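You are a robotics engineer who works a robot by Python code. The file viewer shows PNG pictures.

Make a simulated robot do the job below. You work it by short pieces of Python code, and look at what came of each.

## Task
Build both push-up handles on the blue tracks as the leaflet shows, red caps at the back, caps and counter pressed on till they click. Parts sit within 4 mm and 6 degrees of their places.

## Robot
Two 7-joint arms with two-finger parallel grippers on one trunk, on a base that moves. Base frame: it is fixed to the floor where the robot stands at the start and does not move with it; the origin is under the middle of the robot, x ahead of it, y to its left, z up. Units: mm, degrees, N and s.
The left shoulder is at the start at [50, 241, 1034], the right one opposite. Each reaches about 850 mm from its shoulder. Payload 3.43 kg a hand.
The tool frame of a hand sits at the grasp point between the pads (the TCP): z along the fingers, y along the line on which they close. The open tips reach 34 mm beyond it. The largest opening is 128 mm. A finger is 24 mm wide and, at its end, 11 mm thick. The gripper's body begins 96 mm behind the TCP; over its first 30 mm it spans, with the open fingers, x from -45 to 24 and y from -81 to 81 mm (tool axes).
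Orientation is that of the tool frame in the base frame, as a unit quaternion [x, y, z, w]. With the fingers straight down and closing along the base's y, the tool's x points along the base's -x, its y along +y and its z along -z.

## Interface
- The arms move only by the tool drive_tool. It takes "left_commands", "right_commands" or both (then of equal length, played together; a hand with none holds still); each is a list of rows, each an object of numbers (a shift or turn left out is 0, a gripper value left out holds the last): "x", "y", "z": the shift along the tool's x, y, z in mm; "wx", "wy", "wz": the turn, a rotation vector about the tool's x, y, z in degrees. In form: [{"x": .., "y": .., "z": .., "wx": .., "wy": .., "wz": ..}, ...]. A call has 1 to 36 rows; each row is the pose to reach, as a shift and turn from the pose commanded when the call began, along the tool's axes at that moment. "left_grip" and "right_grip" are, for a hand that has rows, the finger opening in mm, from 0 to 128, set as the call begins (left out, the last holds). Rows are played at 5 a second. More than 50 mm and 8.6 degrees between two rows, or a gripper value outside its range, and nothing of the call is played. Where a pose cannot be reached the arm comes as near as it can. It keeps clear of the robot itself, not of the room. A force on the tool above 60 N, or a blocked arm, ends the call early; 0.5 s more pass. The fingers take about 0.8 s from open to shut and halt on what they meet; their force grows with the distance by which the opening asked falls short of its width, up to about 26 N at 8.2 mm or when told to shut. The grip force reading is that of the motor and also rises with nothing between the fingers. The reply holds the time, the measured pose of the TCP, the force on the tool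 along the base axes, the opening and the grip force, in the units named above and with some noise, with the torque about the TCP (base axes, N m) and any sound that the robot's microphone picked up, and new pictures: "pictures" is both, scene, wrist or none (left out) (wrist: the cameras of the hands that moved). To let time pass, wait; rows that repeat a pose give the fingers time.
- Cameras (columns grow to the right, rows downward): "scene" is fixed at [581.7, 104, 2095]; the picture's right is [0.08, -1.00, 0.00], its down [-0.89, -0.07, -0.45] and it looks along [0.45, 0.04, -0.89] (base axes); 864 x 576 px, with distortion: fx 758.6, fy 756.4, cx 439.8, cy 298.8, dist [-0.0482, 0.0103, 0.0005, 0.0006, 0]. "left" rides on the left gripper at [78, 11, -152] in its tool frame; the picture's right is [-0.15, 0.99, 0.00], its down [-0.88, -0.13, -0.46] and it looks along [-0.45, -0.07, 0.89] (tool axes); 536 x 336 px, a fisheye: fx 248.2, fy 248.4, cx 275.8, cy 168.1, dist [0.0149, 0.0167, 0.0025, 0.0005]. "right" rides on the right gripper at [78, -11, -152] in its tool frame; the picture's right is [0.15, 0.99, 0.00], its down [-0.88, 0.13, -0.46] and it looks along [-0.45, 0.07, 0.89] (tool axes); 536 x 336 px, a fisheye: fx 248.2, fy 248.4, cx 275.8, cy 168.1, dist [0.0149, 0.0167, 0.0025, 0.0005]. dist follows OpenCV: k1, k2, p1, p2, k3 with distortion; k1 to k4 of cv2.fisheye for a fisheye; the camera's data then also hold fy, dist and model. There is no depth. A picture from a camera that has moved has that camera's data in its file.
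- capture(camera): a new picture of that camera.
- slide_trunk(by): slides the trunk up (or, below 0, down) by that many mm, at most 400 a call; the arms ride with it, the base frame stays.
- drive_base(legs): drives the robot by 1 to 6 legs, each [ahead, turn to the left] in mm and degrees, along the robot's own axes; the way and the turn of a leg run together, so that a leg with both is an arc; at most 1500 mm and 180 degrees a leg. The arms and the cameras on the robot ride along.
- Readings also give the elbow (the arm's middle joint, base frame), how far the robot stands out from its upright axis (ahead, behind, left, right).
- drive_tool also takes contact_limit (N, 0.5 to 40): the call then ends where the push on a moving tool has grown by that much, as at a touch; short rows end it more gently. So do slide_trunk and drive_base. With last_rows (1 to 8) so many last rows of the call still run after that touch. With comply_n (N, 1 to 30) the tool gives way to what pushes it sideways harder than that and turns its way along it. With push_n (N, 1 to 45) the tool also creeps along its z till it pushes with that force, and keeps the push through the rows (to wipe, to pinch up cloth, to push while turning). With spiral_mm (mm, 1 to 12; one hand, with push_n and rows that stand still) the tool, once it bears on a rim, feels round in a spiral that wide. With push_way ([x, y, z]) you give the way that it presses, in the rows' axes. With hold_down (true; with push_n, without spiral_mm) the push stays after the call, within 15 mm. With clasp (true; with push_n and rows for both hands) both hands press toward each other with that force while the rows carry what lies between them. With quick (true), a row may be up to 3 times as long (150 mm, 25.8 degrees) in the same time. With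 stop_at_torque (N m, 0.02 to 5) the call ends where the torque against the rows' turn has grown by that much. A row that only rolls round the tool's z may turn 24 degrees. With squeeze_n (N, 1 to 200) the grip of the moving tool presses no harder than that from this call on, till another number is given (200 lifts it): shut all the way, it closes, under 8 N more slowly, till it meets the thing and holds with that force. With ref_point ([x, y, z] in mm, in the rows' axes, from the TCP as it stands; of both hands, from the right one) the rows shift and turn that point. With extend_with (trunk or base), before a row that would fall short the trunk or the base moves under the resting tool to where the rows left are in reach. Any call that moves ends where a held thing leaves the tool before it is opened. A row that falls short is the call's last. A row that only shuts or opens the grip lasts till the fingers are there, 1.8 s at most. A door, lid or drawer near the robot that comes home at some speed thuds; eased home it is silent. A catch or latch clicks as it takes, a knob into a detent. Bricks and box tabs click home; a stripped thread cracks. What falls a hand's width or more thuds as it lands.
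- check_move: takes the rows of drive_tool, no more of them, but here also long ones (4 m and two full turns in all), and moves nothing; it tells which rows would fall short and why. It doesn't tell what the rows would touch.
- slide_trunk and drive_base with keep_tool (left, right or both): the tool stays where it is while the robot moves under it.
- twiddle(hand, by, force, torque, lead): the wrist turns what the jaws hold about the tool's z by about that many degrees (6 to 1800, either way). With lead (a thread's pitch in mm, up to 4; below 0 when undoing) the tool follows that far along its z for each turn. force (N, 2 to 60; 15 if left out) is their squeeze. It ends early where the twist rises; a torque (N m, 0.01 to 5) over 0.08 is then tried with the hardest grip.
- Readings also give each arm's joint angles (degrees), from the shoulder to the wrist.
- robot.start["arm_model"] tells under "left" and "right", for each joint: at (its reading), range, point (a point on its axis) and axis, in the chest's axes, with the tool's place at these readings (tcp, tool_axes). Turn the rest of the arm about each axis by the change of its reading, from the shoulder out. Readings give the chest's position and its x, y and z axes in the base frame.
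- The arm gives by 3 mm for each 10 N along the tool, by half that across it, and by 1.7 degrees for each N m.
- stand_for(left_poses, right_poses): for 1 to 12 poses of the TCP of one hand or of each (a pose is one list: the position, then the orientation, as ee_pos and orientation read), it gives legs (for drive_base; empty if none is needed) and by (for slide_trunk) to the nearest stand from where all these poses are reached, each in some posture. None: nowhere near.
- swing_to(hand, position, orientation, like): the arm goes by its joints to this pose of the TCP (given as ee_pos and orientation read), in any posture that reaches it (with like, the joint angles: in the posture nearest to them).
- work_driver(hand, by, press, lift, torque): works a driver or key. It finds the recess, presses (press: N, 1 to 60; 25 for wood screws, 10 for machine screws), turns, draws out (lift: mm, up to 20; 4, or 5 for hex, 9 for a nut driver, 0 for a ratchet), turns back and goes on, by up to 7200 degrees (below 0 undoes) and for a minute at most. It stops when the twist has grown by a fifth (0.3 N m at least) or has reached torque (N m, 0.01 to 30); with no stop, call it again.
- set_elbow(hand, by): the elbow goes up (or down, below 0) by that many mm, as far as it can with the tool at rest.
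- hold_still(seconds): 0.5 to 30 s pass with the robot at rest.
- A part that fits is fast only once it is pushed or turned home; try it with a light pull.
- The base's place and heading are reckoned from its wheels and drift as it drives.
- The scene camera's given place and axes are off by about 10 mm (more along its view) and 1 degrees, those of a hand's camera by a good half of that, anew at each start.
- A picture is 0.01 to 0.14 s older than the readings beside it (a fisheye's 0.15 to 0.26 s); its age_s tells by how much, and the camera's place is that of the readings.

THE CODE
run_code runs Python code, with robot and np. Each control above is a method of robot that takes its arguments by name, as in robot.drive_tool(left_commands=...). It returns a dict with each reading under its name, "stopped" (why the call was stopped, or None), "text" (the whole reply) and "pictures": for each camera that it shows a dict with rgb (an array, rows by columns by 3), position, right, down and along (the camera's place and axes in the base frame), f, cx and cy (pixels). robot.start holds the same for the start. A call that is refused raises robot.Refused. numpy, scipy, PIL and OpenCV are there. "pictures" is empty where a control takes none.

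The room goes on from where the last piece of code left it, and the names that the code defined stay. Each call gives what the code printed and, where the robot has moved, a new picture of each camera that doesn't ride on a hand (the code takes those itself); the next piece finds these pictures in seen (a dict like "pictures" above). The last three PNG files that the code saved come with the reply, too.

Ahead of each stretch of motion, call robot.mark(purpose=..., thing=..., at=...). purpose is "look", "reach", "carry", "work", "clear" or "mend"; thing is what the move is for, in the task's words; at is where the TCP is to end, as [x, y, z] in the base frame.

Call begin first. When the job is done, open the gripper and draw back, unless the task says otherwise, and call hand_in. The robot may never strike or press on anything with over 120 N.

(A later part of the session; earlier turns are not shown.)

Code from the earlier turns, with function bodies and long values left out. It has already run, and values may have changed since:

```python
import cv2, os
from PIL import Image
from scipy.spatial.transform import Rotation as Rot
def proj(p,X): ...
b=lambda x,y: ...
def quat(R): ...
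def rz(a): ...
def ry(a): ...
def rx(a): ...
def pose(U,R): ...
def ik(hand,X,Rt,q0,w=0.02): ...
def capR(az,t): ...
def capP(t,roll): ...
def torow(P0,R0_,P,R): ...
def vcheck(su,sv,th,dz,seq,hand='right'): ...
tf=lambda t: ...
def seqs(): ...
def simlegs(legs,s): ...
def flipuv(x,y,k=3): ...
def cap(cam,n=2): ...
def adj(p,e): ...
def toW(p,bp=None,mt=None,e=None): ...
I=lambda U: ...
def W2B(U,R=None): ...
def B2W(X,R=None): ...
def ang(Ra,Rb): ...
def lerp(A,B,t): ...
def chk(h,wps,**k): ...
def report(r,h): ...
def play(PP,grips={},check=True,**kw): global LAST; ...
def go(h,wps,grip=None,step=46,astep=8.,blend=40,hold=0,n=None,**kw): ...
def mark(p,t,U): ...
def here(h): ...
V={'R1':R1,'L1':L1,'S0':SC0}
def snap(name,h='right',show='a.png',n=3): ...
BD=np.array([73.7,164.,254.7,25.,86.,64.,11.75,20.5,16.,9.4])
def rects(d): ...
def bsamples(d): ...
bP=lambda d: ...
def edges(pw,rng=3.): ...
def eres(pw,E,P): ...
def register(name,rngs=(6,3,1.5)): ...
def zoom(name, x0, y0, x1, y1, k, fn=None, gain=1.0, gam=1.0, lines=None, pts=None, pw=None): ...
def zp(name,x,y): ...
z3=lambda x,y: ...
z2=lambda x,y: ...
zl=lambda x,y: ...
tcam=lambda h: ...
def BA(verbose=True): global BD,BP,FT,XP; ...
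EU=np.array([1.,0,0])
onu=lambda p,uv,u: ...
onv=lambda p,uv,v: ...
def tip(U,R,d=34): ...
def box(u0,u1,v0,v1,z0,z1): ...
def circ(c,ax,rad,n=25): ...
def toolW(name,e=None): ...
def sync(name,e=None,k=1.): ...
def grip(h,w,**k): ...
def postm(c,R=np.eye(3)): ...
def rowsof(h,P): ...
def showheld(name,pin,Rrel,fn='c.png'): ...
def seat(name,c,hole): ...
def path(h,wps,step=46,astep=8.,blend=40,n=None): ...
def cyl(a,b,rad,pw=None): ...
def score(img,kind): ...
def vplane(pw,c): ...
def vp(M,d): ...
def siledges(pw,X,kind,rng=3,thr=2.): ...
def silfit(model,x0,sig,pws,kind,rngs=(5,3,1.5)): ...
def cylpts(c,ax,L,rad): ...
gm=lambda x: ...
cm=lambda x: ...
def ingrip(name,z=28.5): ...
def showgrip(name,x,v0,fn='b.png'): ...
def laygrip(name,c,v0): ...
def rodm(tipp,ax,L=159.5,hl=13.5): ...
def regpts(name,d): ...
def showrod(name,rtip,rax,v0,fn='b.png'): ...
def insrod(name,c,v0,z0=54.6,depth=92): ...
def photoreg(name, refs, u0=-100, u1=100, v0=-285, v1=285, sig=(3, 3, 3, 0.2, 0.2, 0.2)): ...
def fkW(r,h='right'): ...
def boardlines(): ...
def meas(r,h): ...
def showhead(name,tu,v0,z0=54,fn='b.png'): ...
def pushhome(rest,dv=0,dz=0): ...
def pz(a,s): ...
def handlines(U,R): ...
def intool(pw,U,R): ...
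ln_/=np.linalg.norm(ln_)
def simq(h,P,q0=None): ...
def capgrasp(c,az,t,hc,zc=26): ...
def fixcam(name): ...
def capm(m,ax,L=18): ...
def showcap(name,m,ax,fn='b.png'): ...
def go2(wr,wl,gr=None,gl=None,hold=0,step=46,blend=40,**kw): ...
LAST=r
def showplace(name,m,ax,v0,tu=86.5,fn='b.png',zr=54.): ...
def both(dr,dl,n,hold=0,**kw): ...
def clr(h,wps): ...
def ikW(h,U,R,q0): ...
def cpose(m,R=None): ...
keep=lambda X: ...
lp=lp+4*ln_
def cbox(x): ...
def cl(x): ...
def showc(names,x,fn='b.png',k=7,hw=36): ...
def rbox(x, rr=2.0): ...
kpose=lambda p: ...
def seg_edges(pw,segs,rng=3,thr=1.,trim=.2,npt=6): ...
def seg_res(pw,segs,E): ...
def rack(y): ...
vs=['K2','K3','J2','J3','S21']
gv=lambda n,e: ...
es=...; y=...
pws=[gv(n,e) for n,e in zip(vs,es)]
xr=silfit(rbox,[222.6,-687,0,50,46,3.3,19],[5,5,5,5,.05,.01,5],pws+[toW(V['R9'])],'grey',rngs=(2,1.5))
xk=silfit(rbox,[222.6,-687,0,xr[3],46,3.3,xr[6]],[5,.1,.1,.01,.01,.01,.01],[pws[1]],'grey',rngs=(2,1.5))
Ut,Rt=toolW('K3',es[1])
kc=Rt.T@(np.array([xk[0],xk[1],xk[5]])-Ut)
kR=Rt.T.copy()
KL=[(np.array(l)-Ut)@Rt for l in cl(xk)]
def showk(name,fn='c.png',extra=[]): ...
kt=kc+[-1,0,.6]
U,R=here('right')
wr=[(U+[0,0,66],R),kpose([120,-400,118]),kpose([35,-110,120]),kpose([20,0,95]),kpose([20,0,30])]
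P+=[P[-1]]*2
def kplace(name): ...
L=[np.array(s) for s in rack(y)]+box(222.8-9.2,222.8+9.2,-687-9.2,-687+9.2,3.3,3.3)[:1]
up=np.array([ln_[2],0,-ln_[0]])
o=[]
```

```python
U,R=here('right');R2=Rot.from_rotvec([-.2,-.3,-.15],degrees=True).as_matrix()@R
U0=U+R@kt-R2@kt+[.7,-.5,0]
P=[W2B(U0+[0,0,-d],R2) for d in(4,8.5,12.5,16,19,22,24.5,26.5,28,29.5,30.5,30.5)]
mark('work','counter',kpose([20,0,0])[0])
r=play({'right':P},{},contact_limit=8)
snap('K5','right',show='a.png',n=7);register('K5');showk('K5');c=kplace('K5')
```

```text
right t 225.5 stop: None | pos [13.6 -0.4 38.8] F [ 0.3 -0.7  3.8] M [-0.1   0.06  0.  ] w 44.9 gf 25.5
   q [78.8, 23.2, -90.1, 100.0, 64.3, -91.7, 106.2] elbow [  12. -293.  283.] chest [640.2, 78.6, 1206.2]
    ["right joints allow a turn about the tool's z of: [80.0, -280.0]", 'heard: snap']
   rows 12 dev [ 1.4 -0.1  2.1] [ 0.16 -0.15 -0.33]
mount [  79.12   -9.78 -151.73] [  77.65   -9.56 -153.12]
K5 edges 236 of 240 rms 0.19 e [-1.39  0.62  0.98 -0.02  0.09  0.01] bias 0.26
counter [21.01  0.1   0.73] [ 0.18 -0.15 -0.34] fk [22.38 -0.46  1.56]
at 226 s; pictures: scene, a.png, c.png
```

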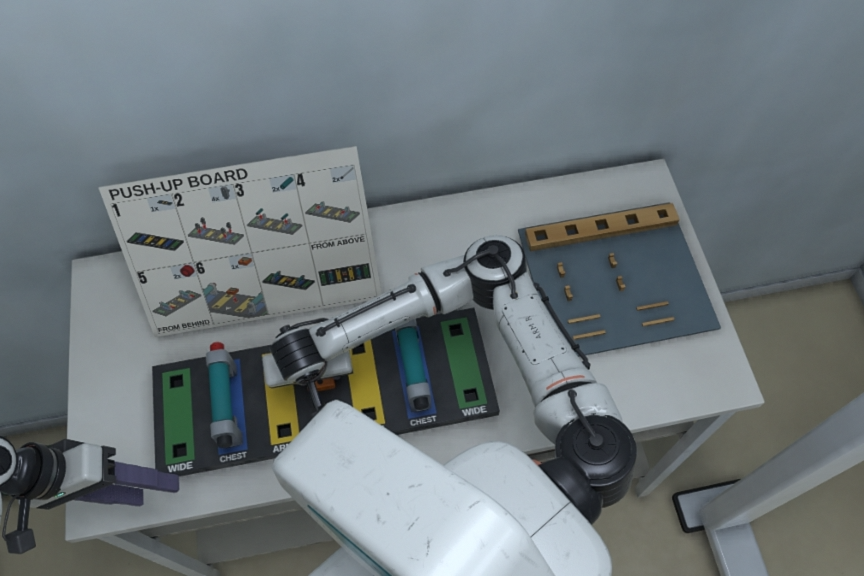

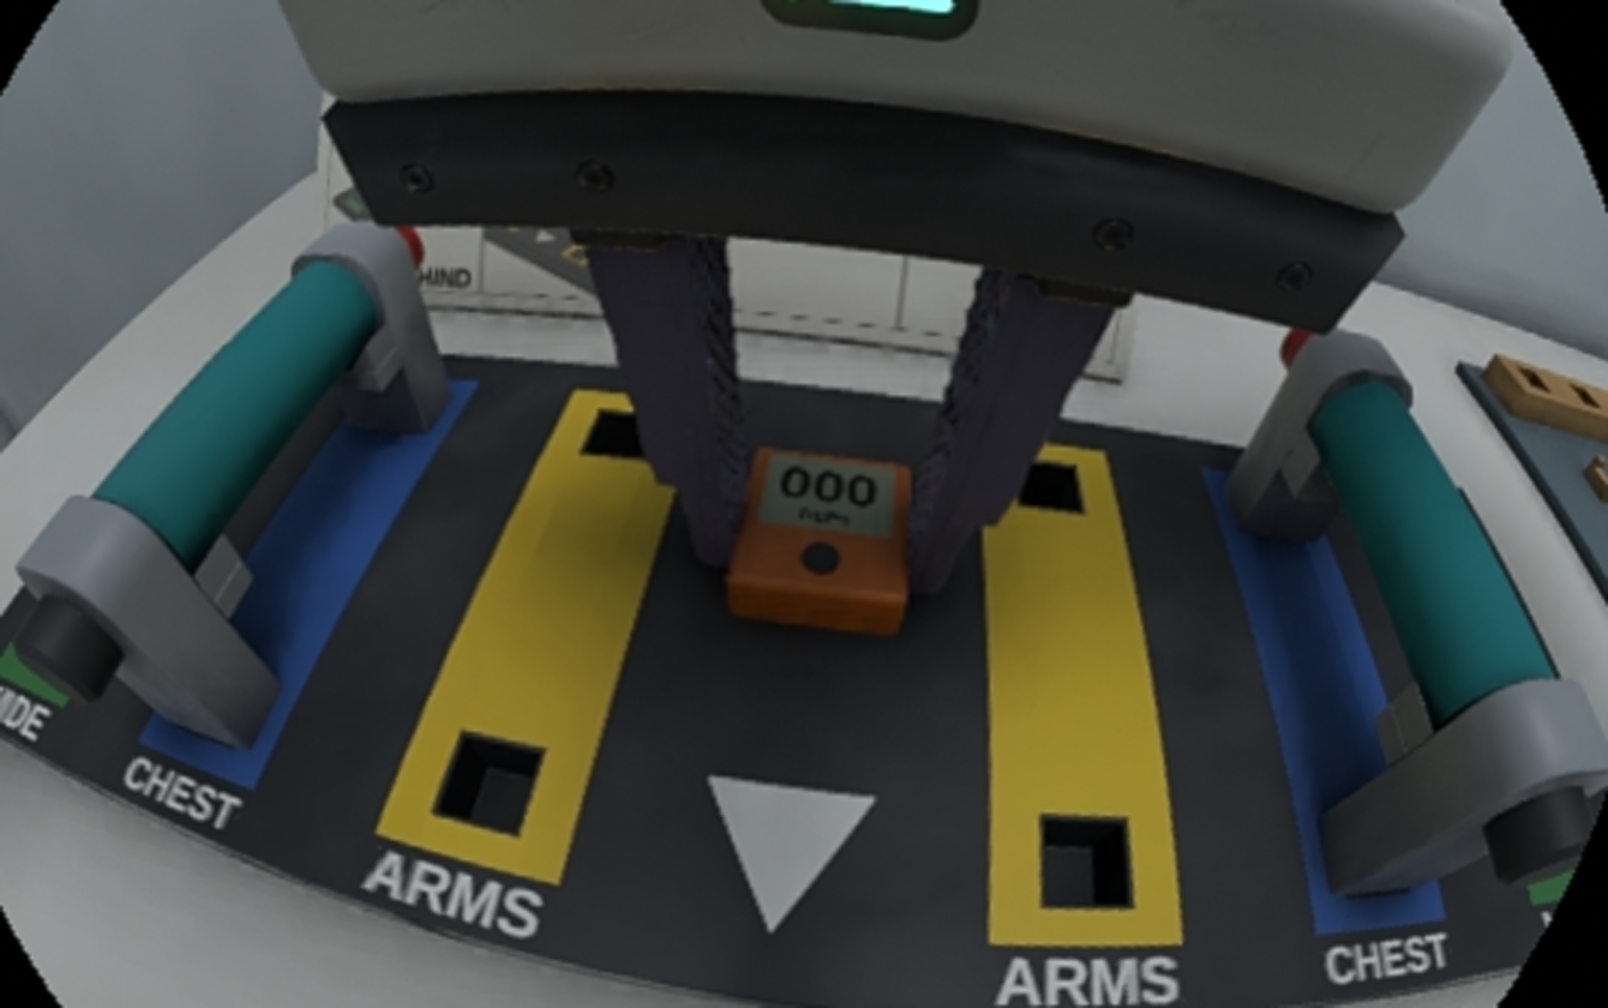

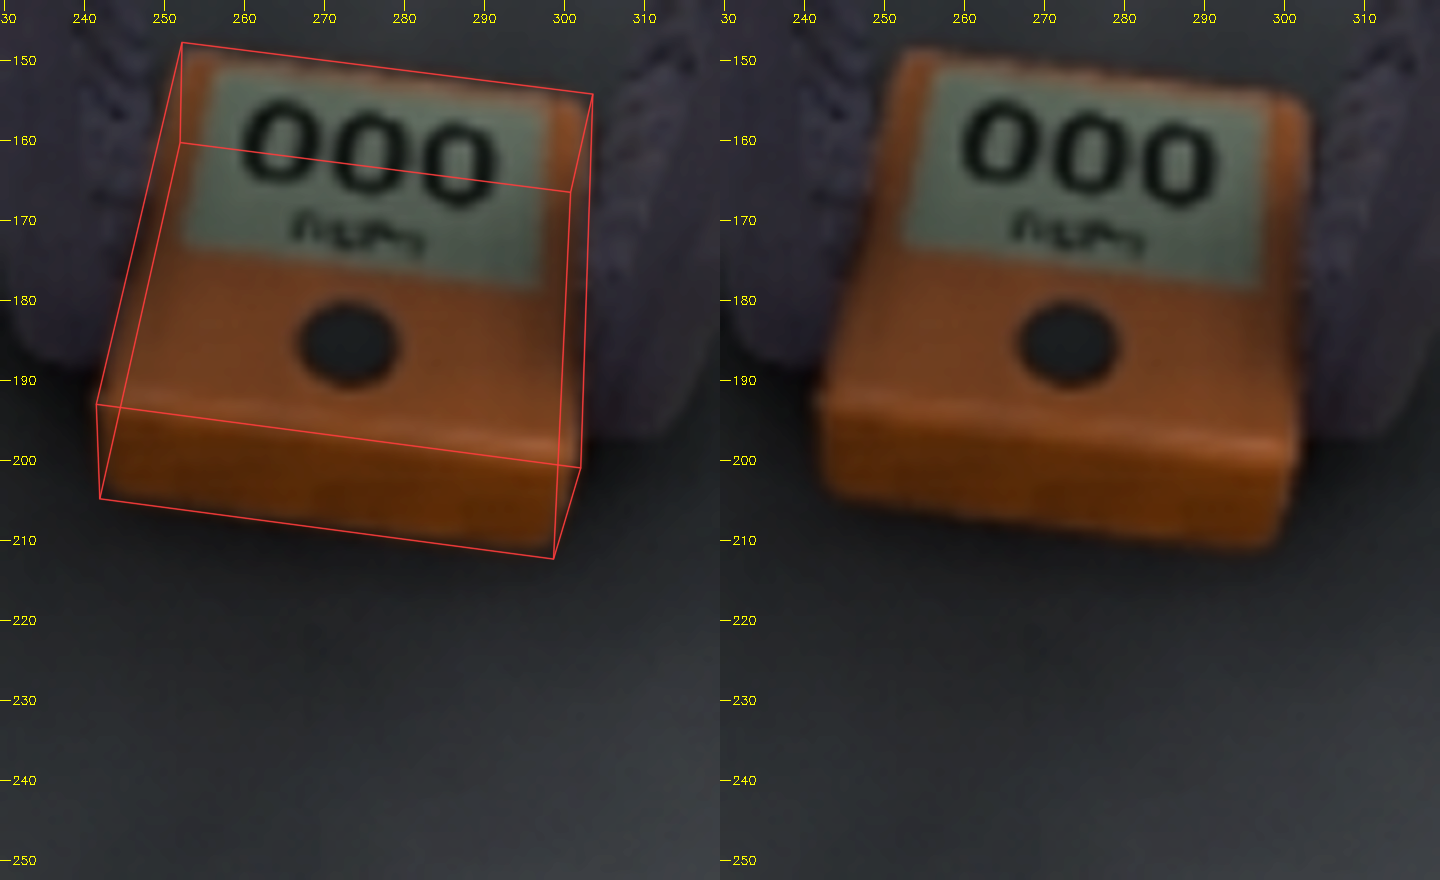

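```python
U,R=here('right')
P=[W2B(U+[0,0,d],R) for d in(1.2,2.2,3,3,3)]
r=play({'right':P},{},contact_limit=8)
snap('K6','right',show=None,n=7);register('K6');c=kplace('K6')
```

```text
right t 226.7 stop: None | pos [13.2 -0.4 38.6] F [ 2.5  0.3 -1.7] M [-0.03 -0.03  0.  ] w 44.9 gf 26.3
   q [78.8, 23.2, -90.1, 100.2, 64.3, -91.8, 106.3] elbow [  12. -293.  283.] chest [640.7, 79.1, 1206.1]
    ["right joints allow a turn about the tool's z of: [80.0, -280.0]"]
   rows 5 dev [ 1.  -0.1 -1.2] [ 0.12 -0.12 -0.26]
mount [  78.71   -9.77 -151.79] [  78.5    -9.59 -150.54]
K6 edges 233 of 239 rms 0.19 e [-1.39  0.13  1.79 -0.04 -0.   -0.07] bias 0.26
counter [21.26 -0.24 -0.14] [ 0.06 -0.17 -0.34] fk [21.92 -0.44  1.34]
at 227 s; pictures: scene
```

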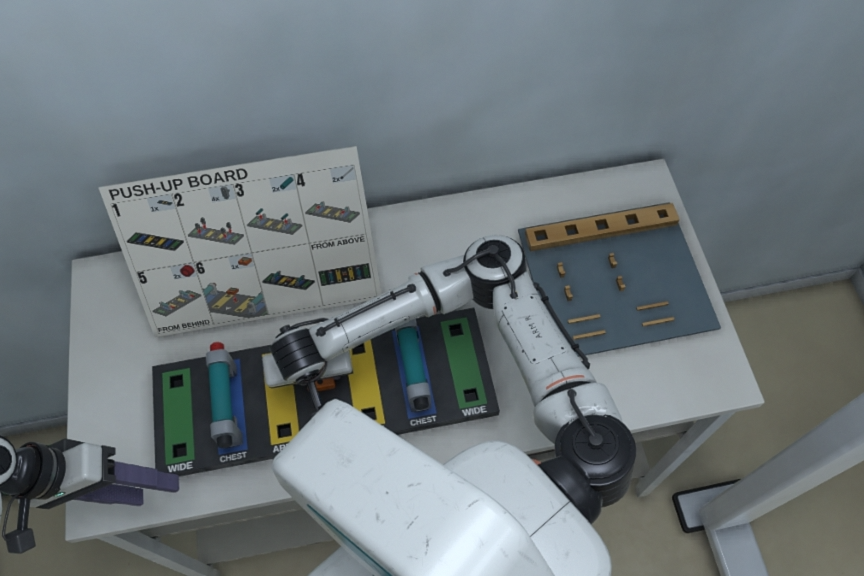

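```python
def handle(v):
    L=postm([BD[5],v,54.7])[:2]+postm([-BD[5],v,54.7])[:2]
    L+=[circ([-73.4,v,54.5],EU,12),circ([-86.5,v,54.5],EU,12)]+capm([74.5,v,54.5],EU)
    return L
pw=toW(V['K4'],e=V['K4']['efree'])
A=zoom('K4',60,250,540,850,5,gain=1.6,lines=handle(160),pw=pw);B=zoom('K4',1120,360,1600,960,5,gain=1.6,lines=handle(-160),pw=pw)
Image.fromarray(np.hstack([A,B])).save('b.png')
```

```text
at 227 s; pictures: b.png
```

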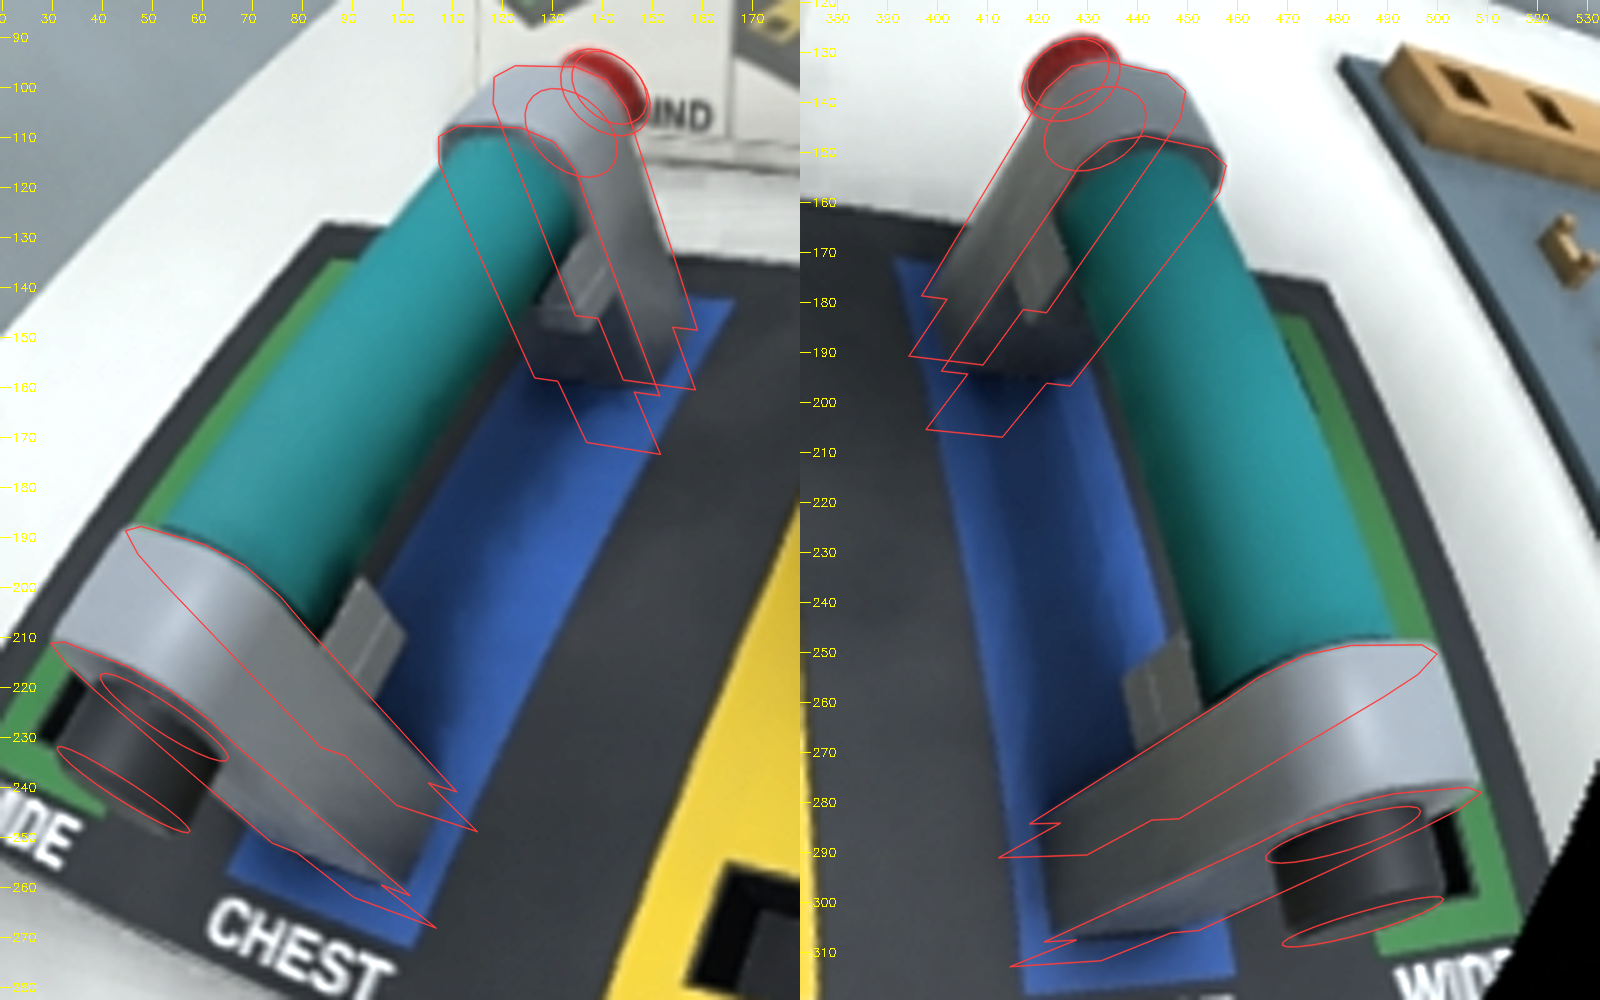

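```python
U,R=here('right')
wr=[(U+[-4,0,70],R),([25,-50,215],rx(15)@tf(8))]
print(chk('right',wr))
mark('clear','counter',wr[-1][0])
grip('right',62)
r=go('right',wr)
snap('K7','right',show='a.png',n=7);register('K7')
snap('S23','scene',show=None,n=7)
L=handle(160)+handle(-160)+cl([20,0,0,50,46,0,16])
A=zoom('S23',140,290,510,490,4,gain=1.2,lines=L);B=zoom('S23',140,290,510,490,4,gain=1.2)
Image.fromarray(np.vstack([A,B])).save('b.png')
zoom('K7',400,300,1400,800,5,'c.png',gain=1.4,lines=L,pw=toW(V['K7'],e=V['K7']['efree']))
```

```text
every row is in reach
right t 227.5 stop: None | pos [11.9  0.2 39. ] F [-0.8 -0.2  0.7] M [ 0.03  0.01 -0.01] w 62.0 gf 0.1
   q [78.8, 23.1, -90.0, 100.3, 64.4, -91.9, 106.4] elbow [  12. -293.  283.] chest [640.4, 78.9, 1206.1]
    ["right joints allow a turn about the tool's z of: [80.0, -280.0]"]
   rows 1 dev [-0.5  0.5 -0.5] [ 0.13 -0.04 -0.14]
right t 229.5 stop: None | pos [ 25.3 -47.6 216. ] F [-0.3 -0.2  0.1] M [ 0.    0.   -0.03] w 62.0 gf 0.1
   q [90.3, 41.8, -70.7, 111.1, 87.1, -94.7, 98.1] elbow [  19. -390.  344.] chest [639.7, 80.2, 1204.2]
    ["right joints allow a turn about the tool's z of: [70.0, -270.0]"]
   rows 8 dev [0.3 2.4 1. ] [-0.26 -0.13 -0.05]
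mount [  79.1   -12.26 -150.89] [  79.09   -9.65 -151.02]
K7 edges 371 of 372 rms 0.14 e [ 0.13  0.45  1.54 -0.06 -0.01  0.04] bias 0.22
at 229 s; pictures: scene, a.png, b.png, c.png
```

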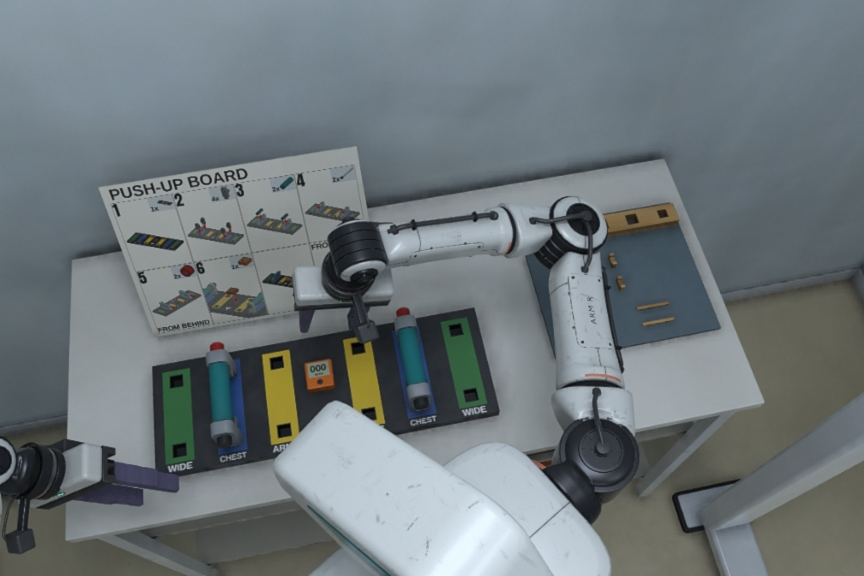

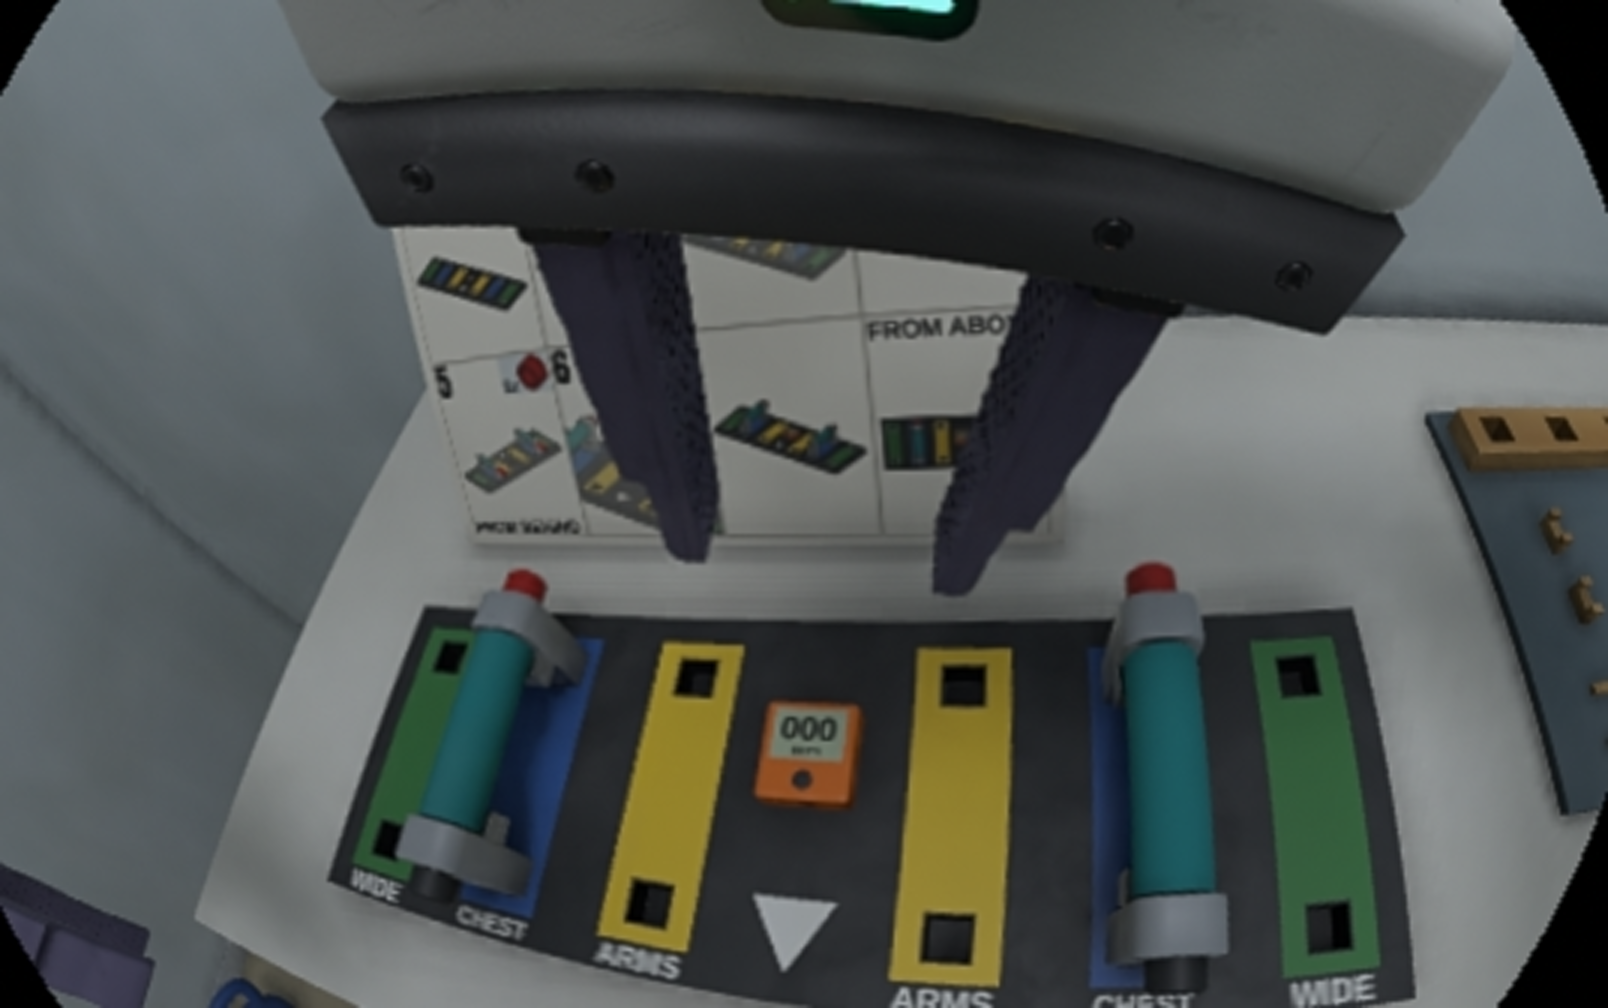

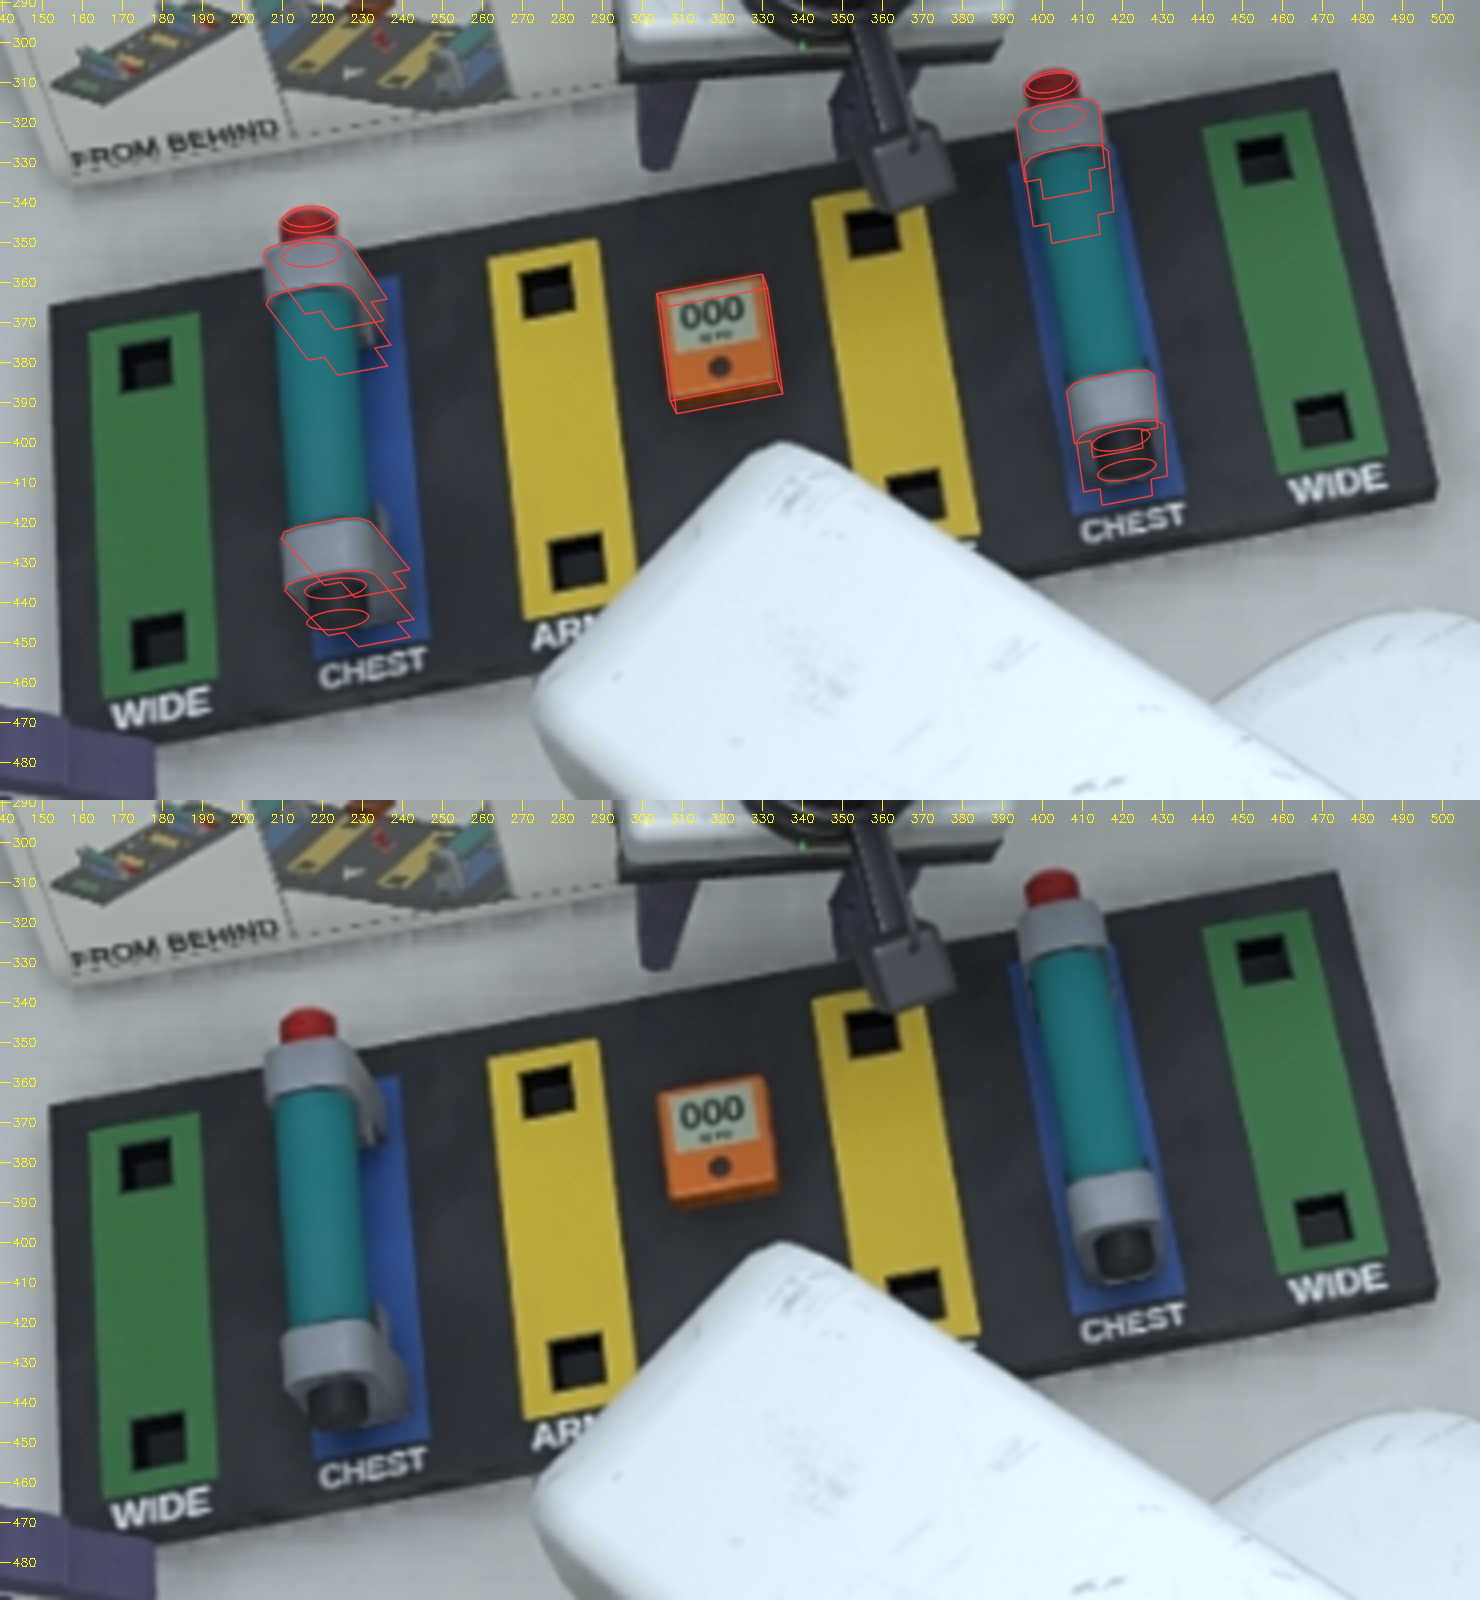

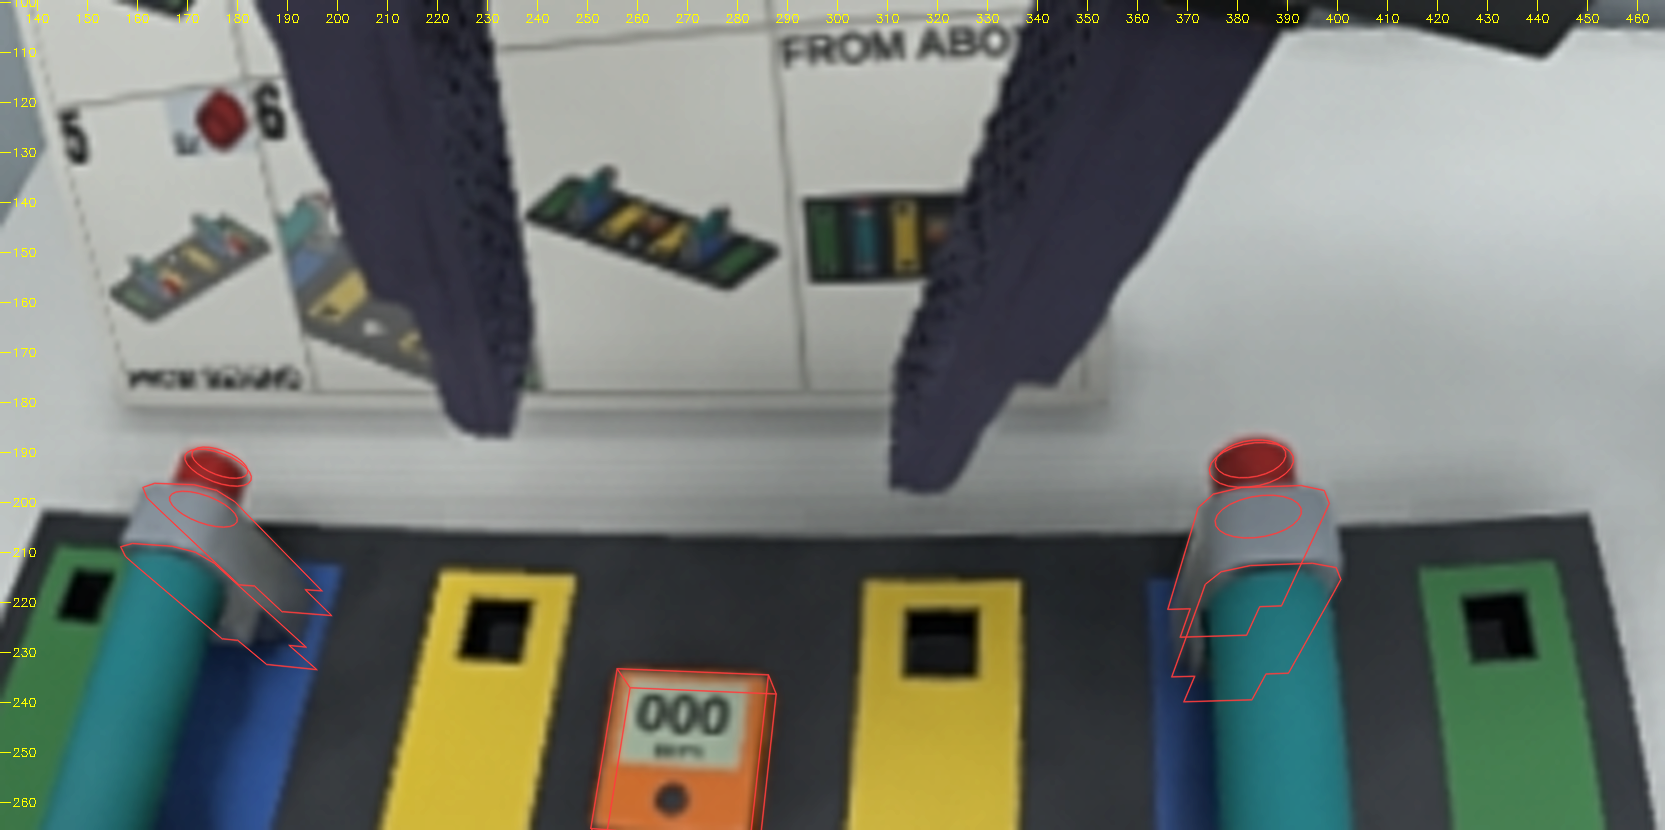

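Request:
hand_in()

```text
Handed in.
```

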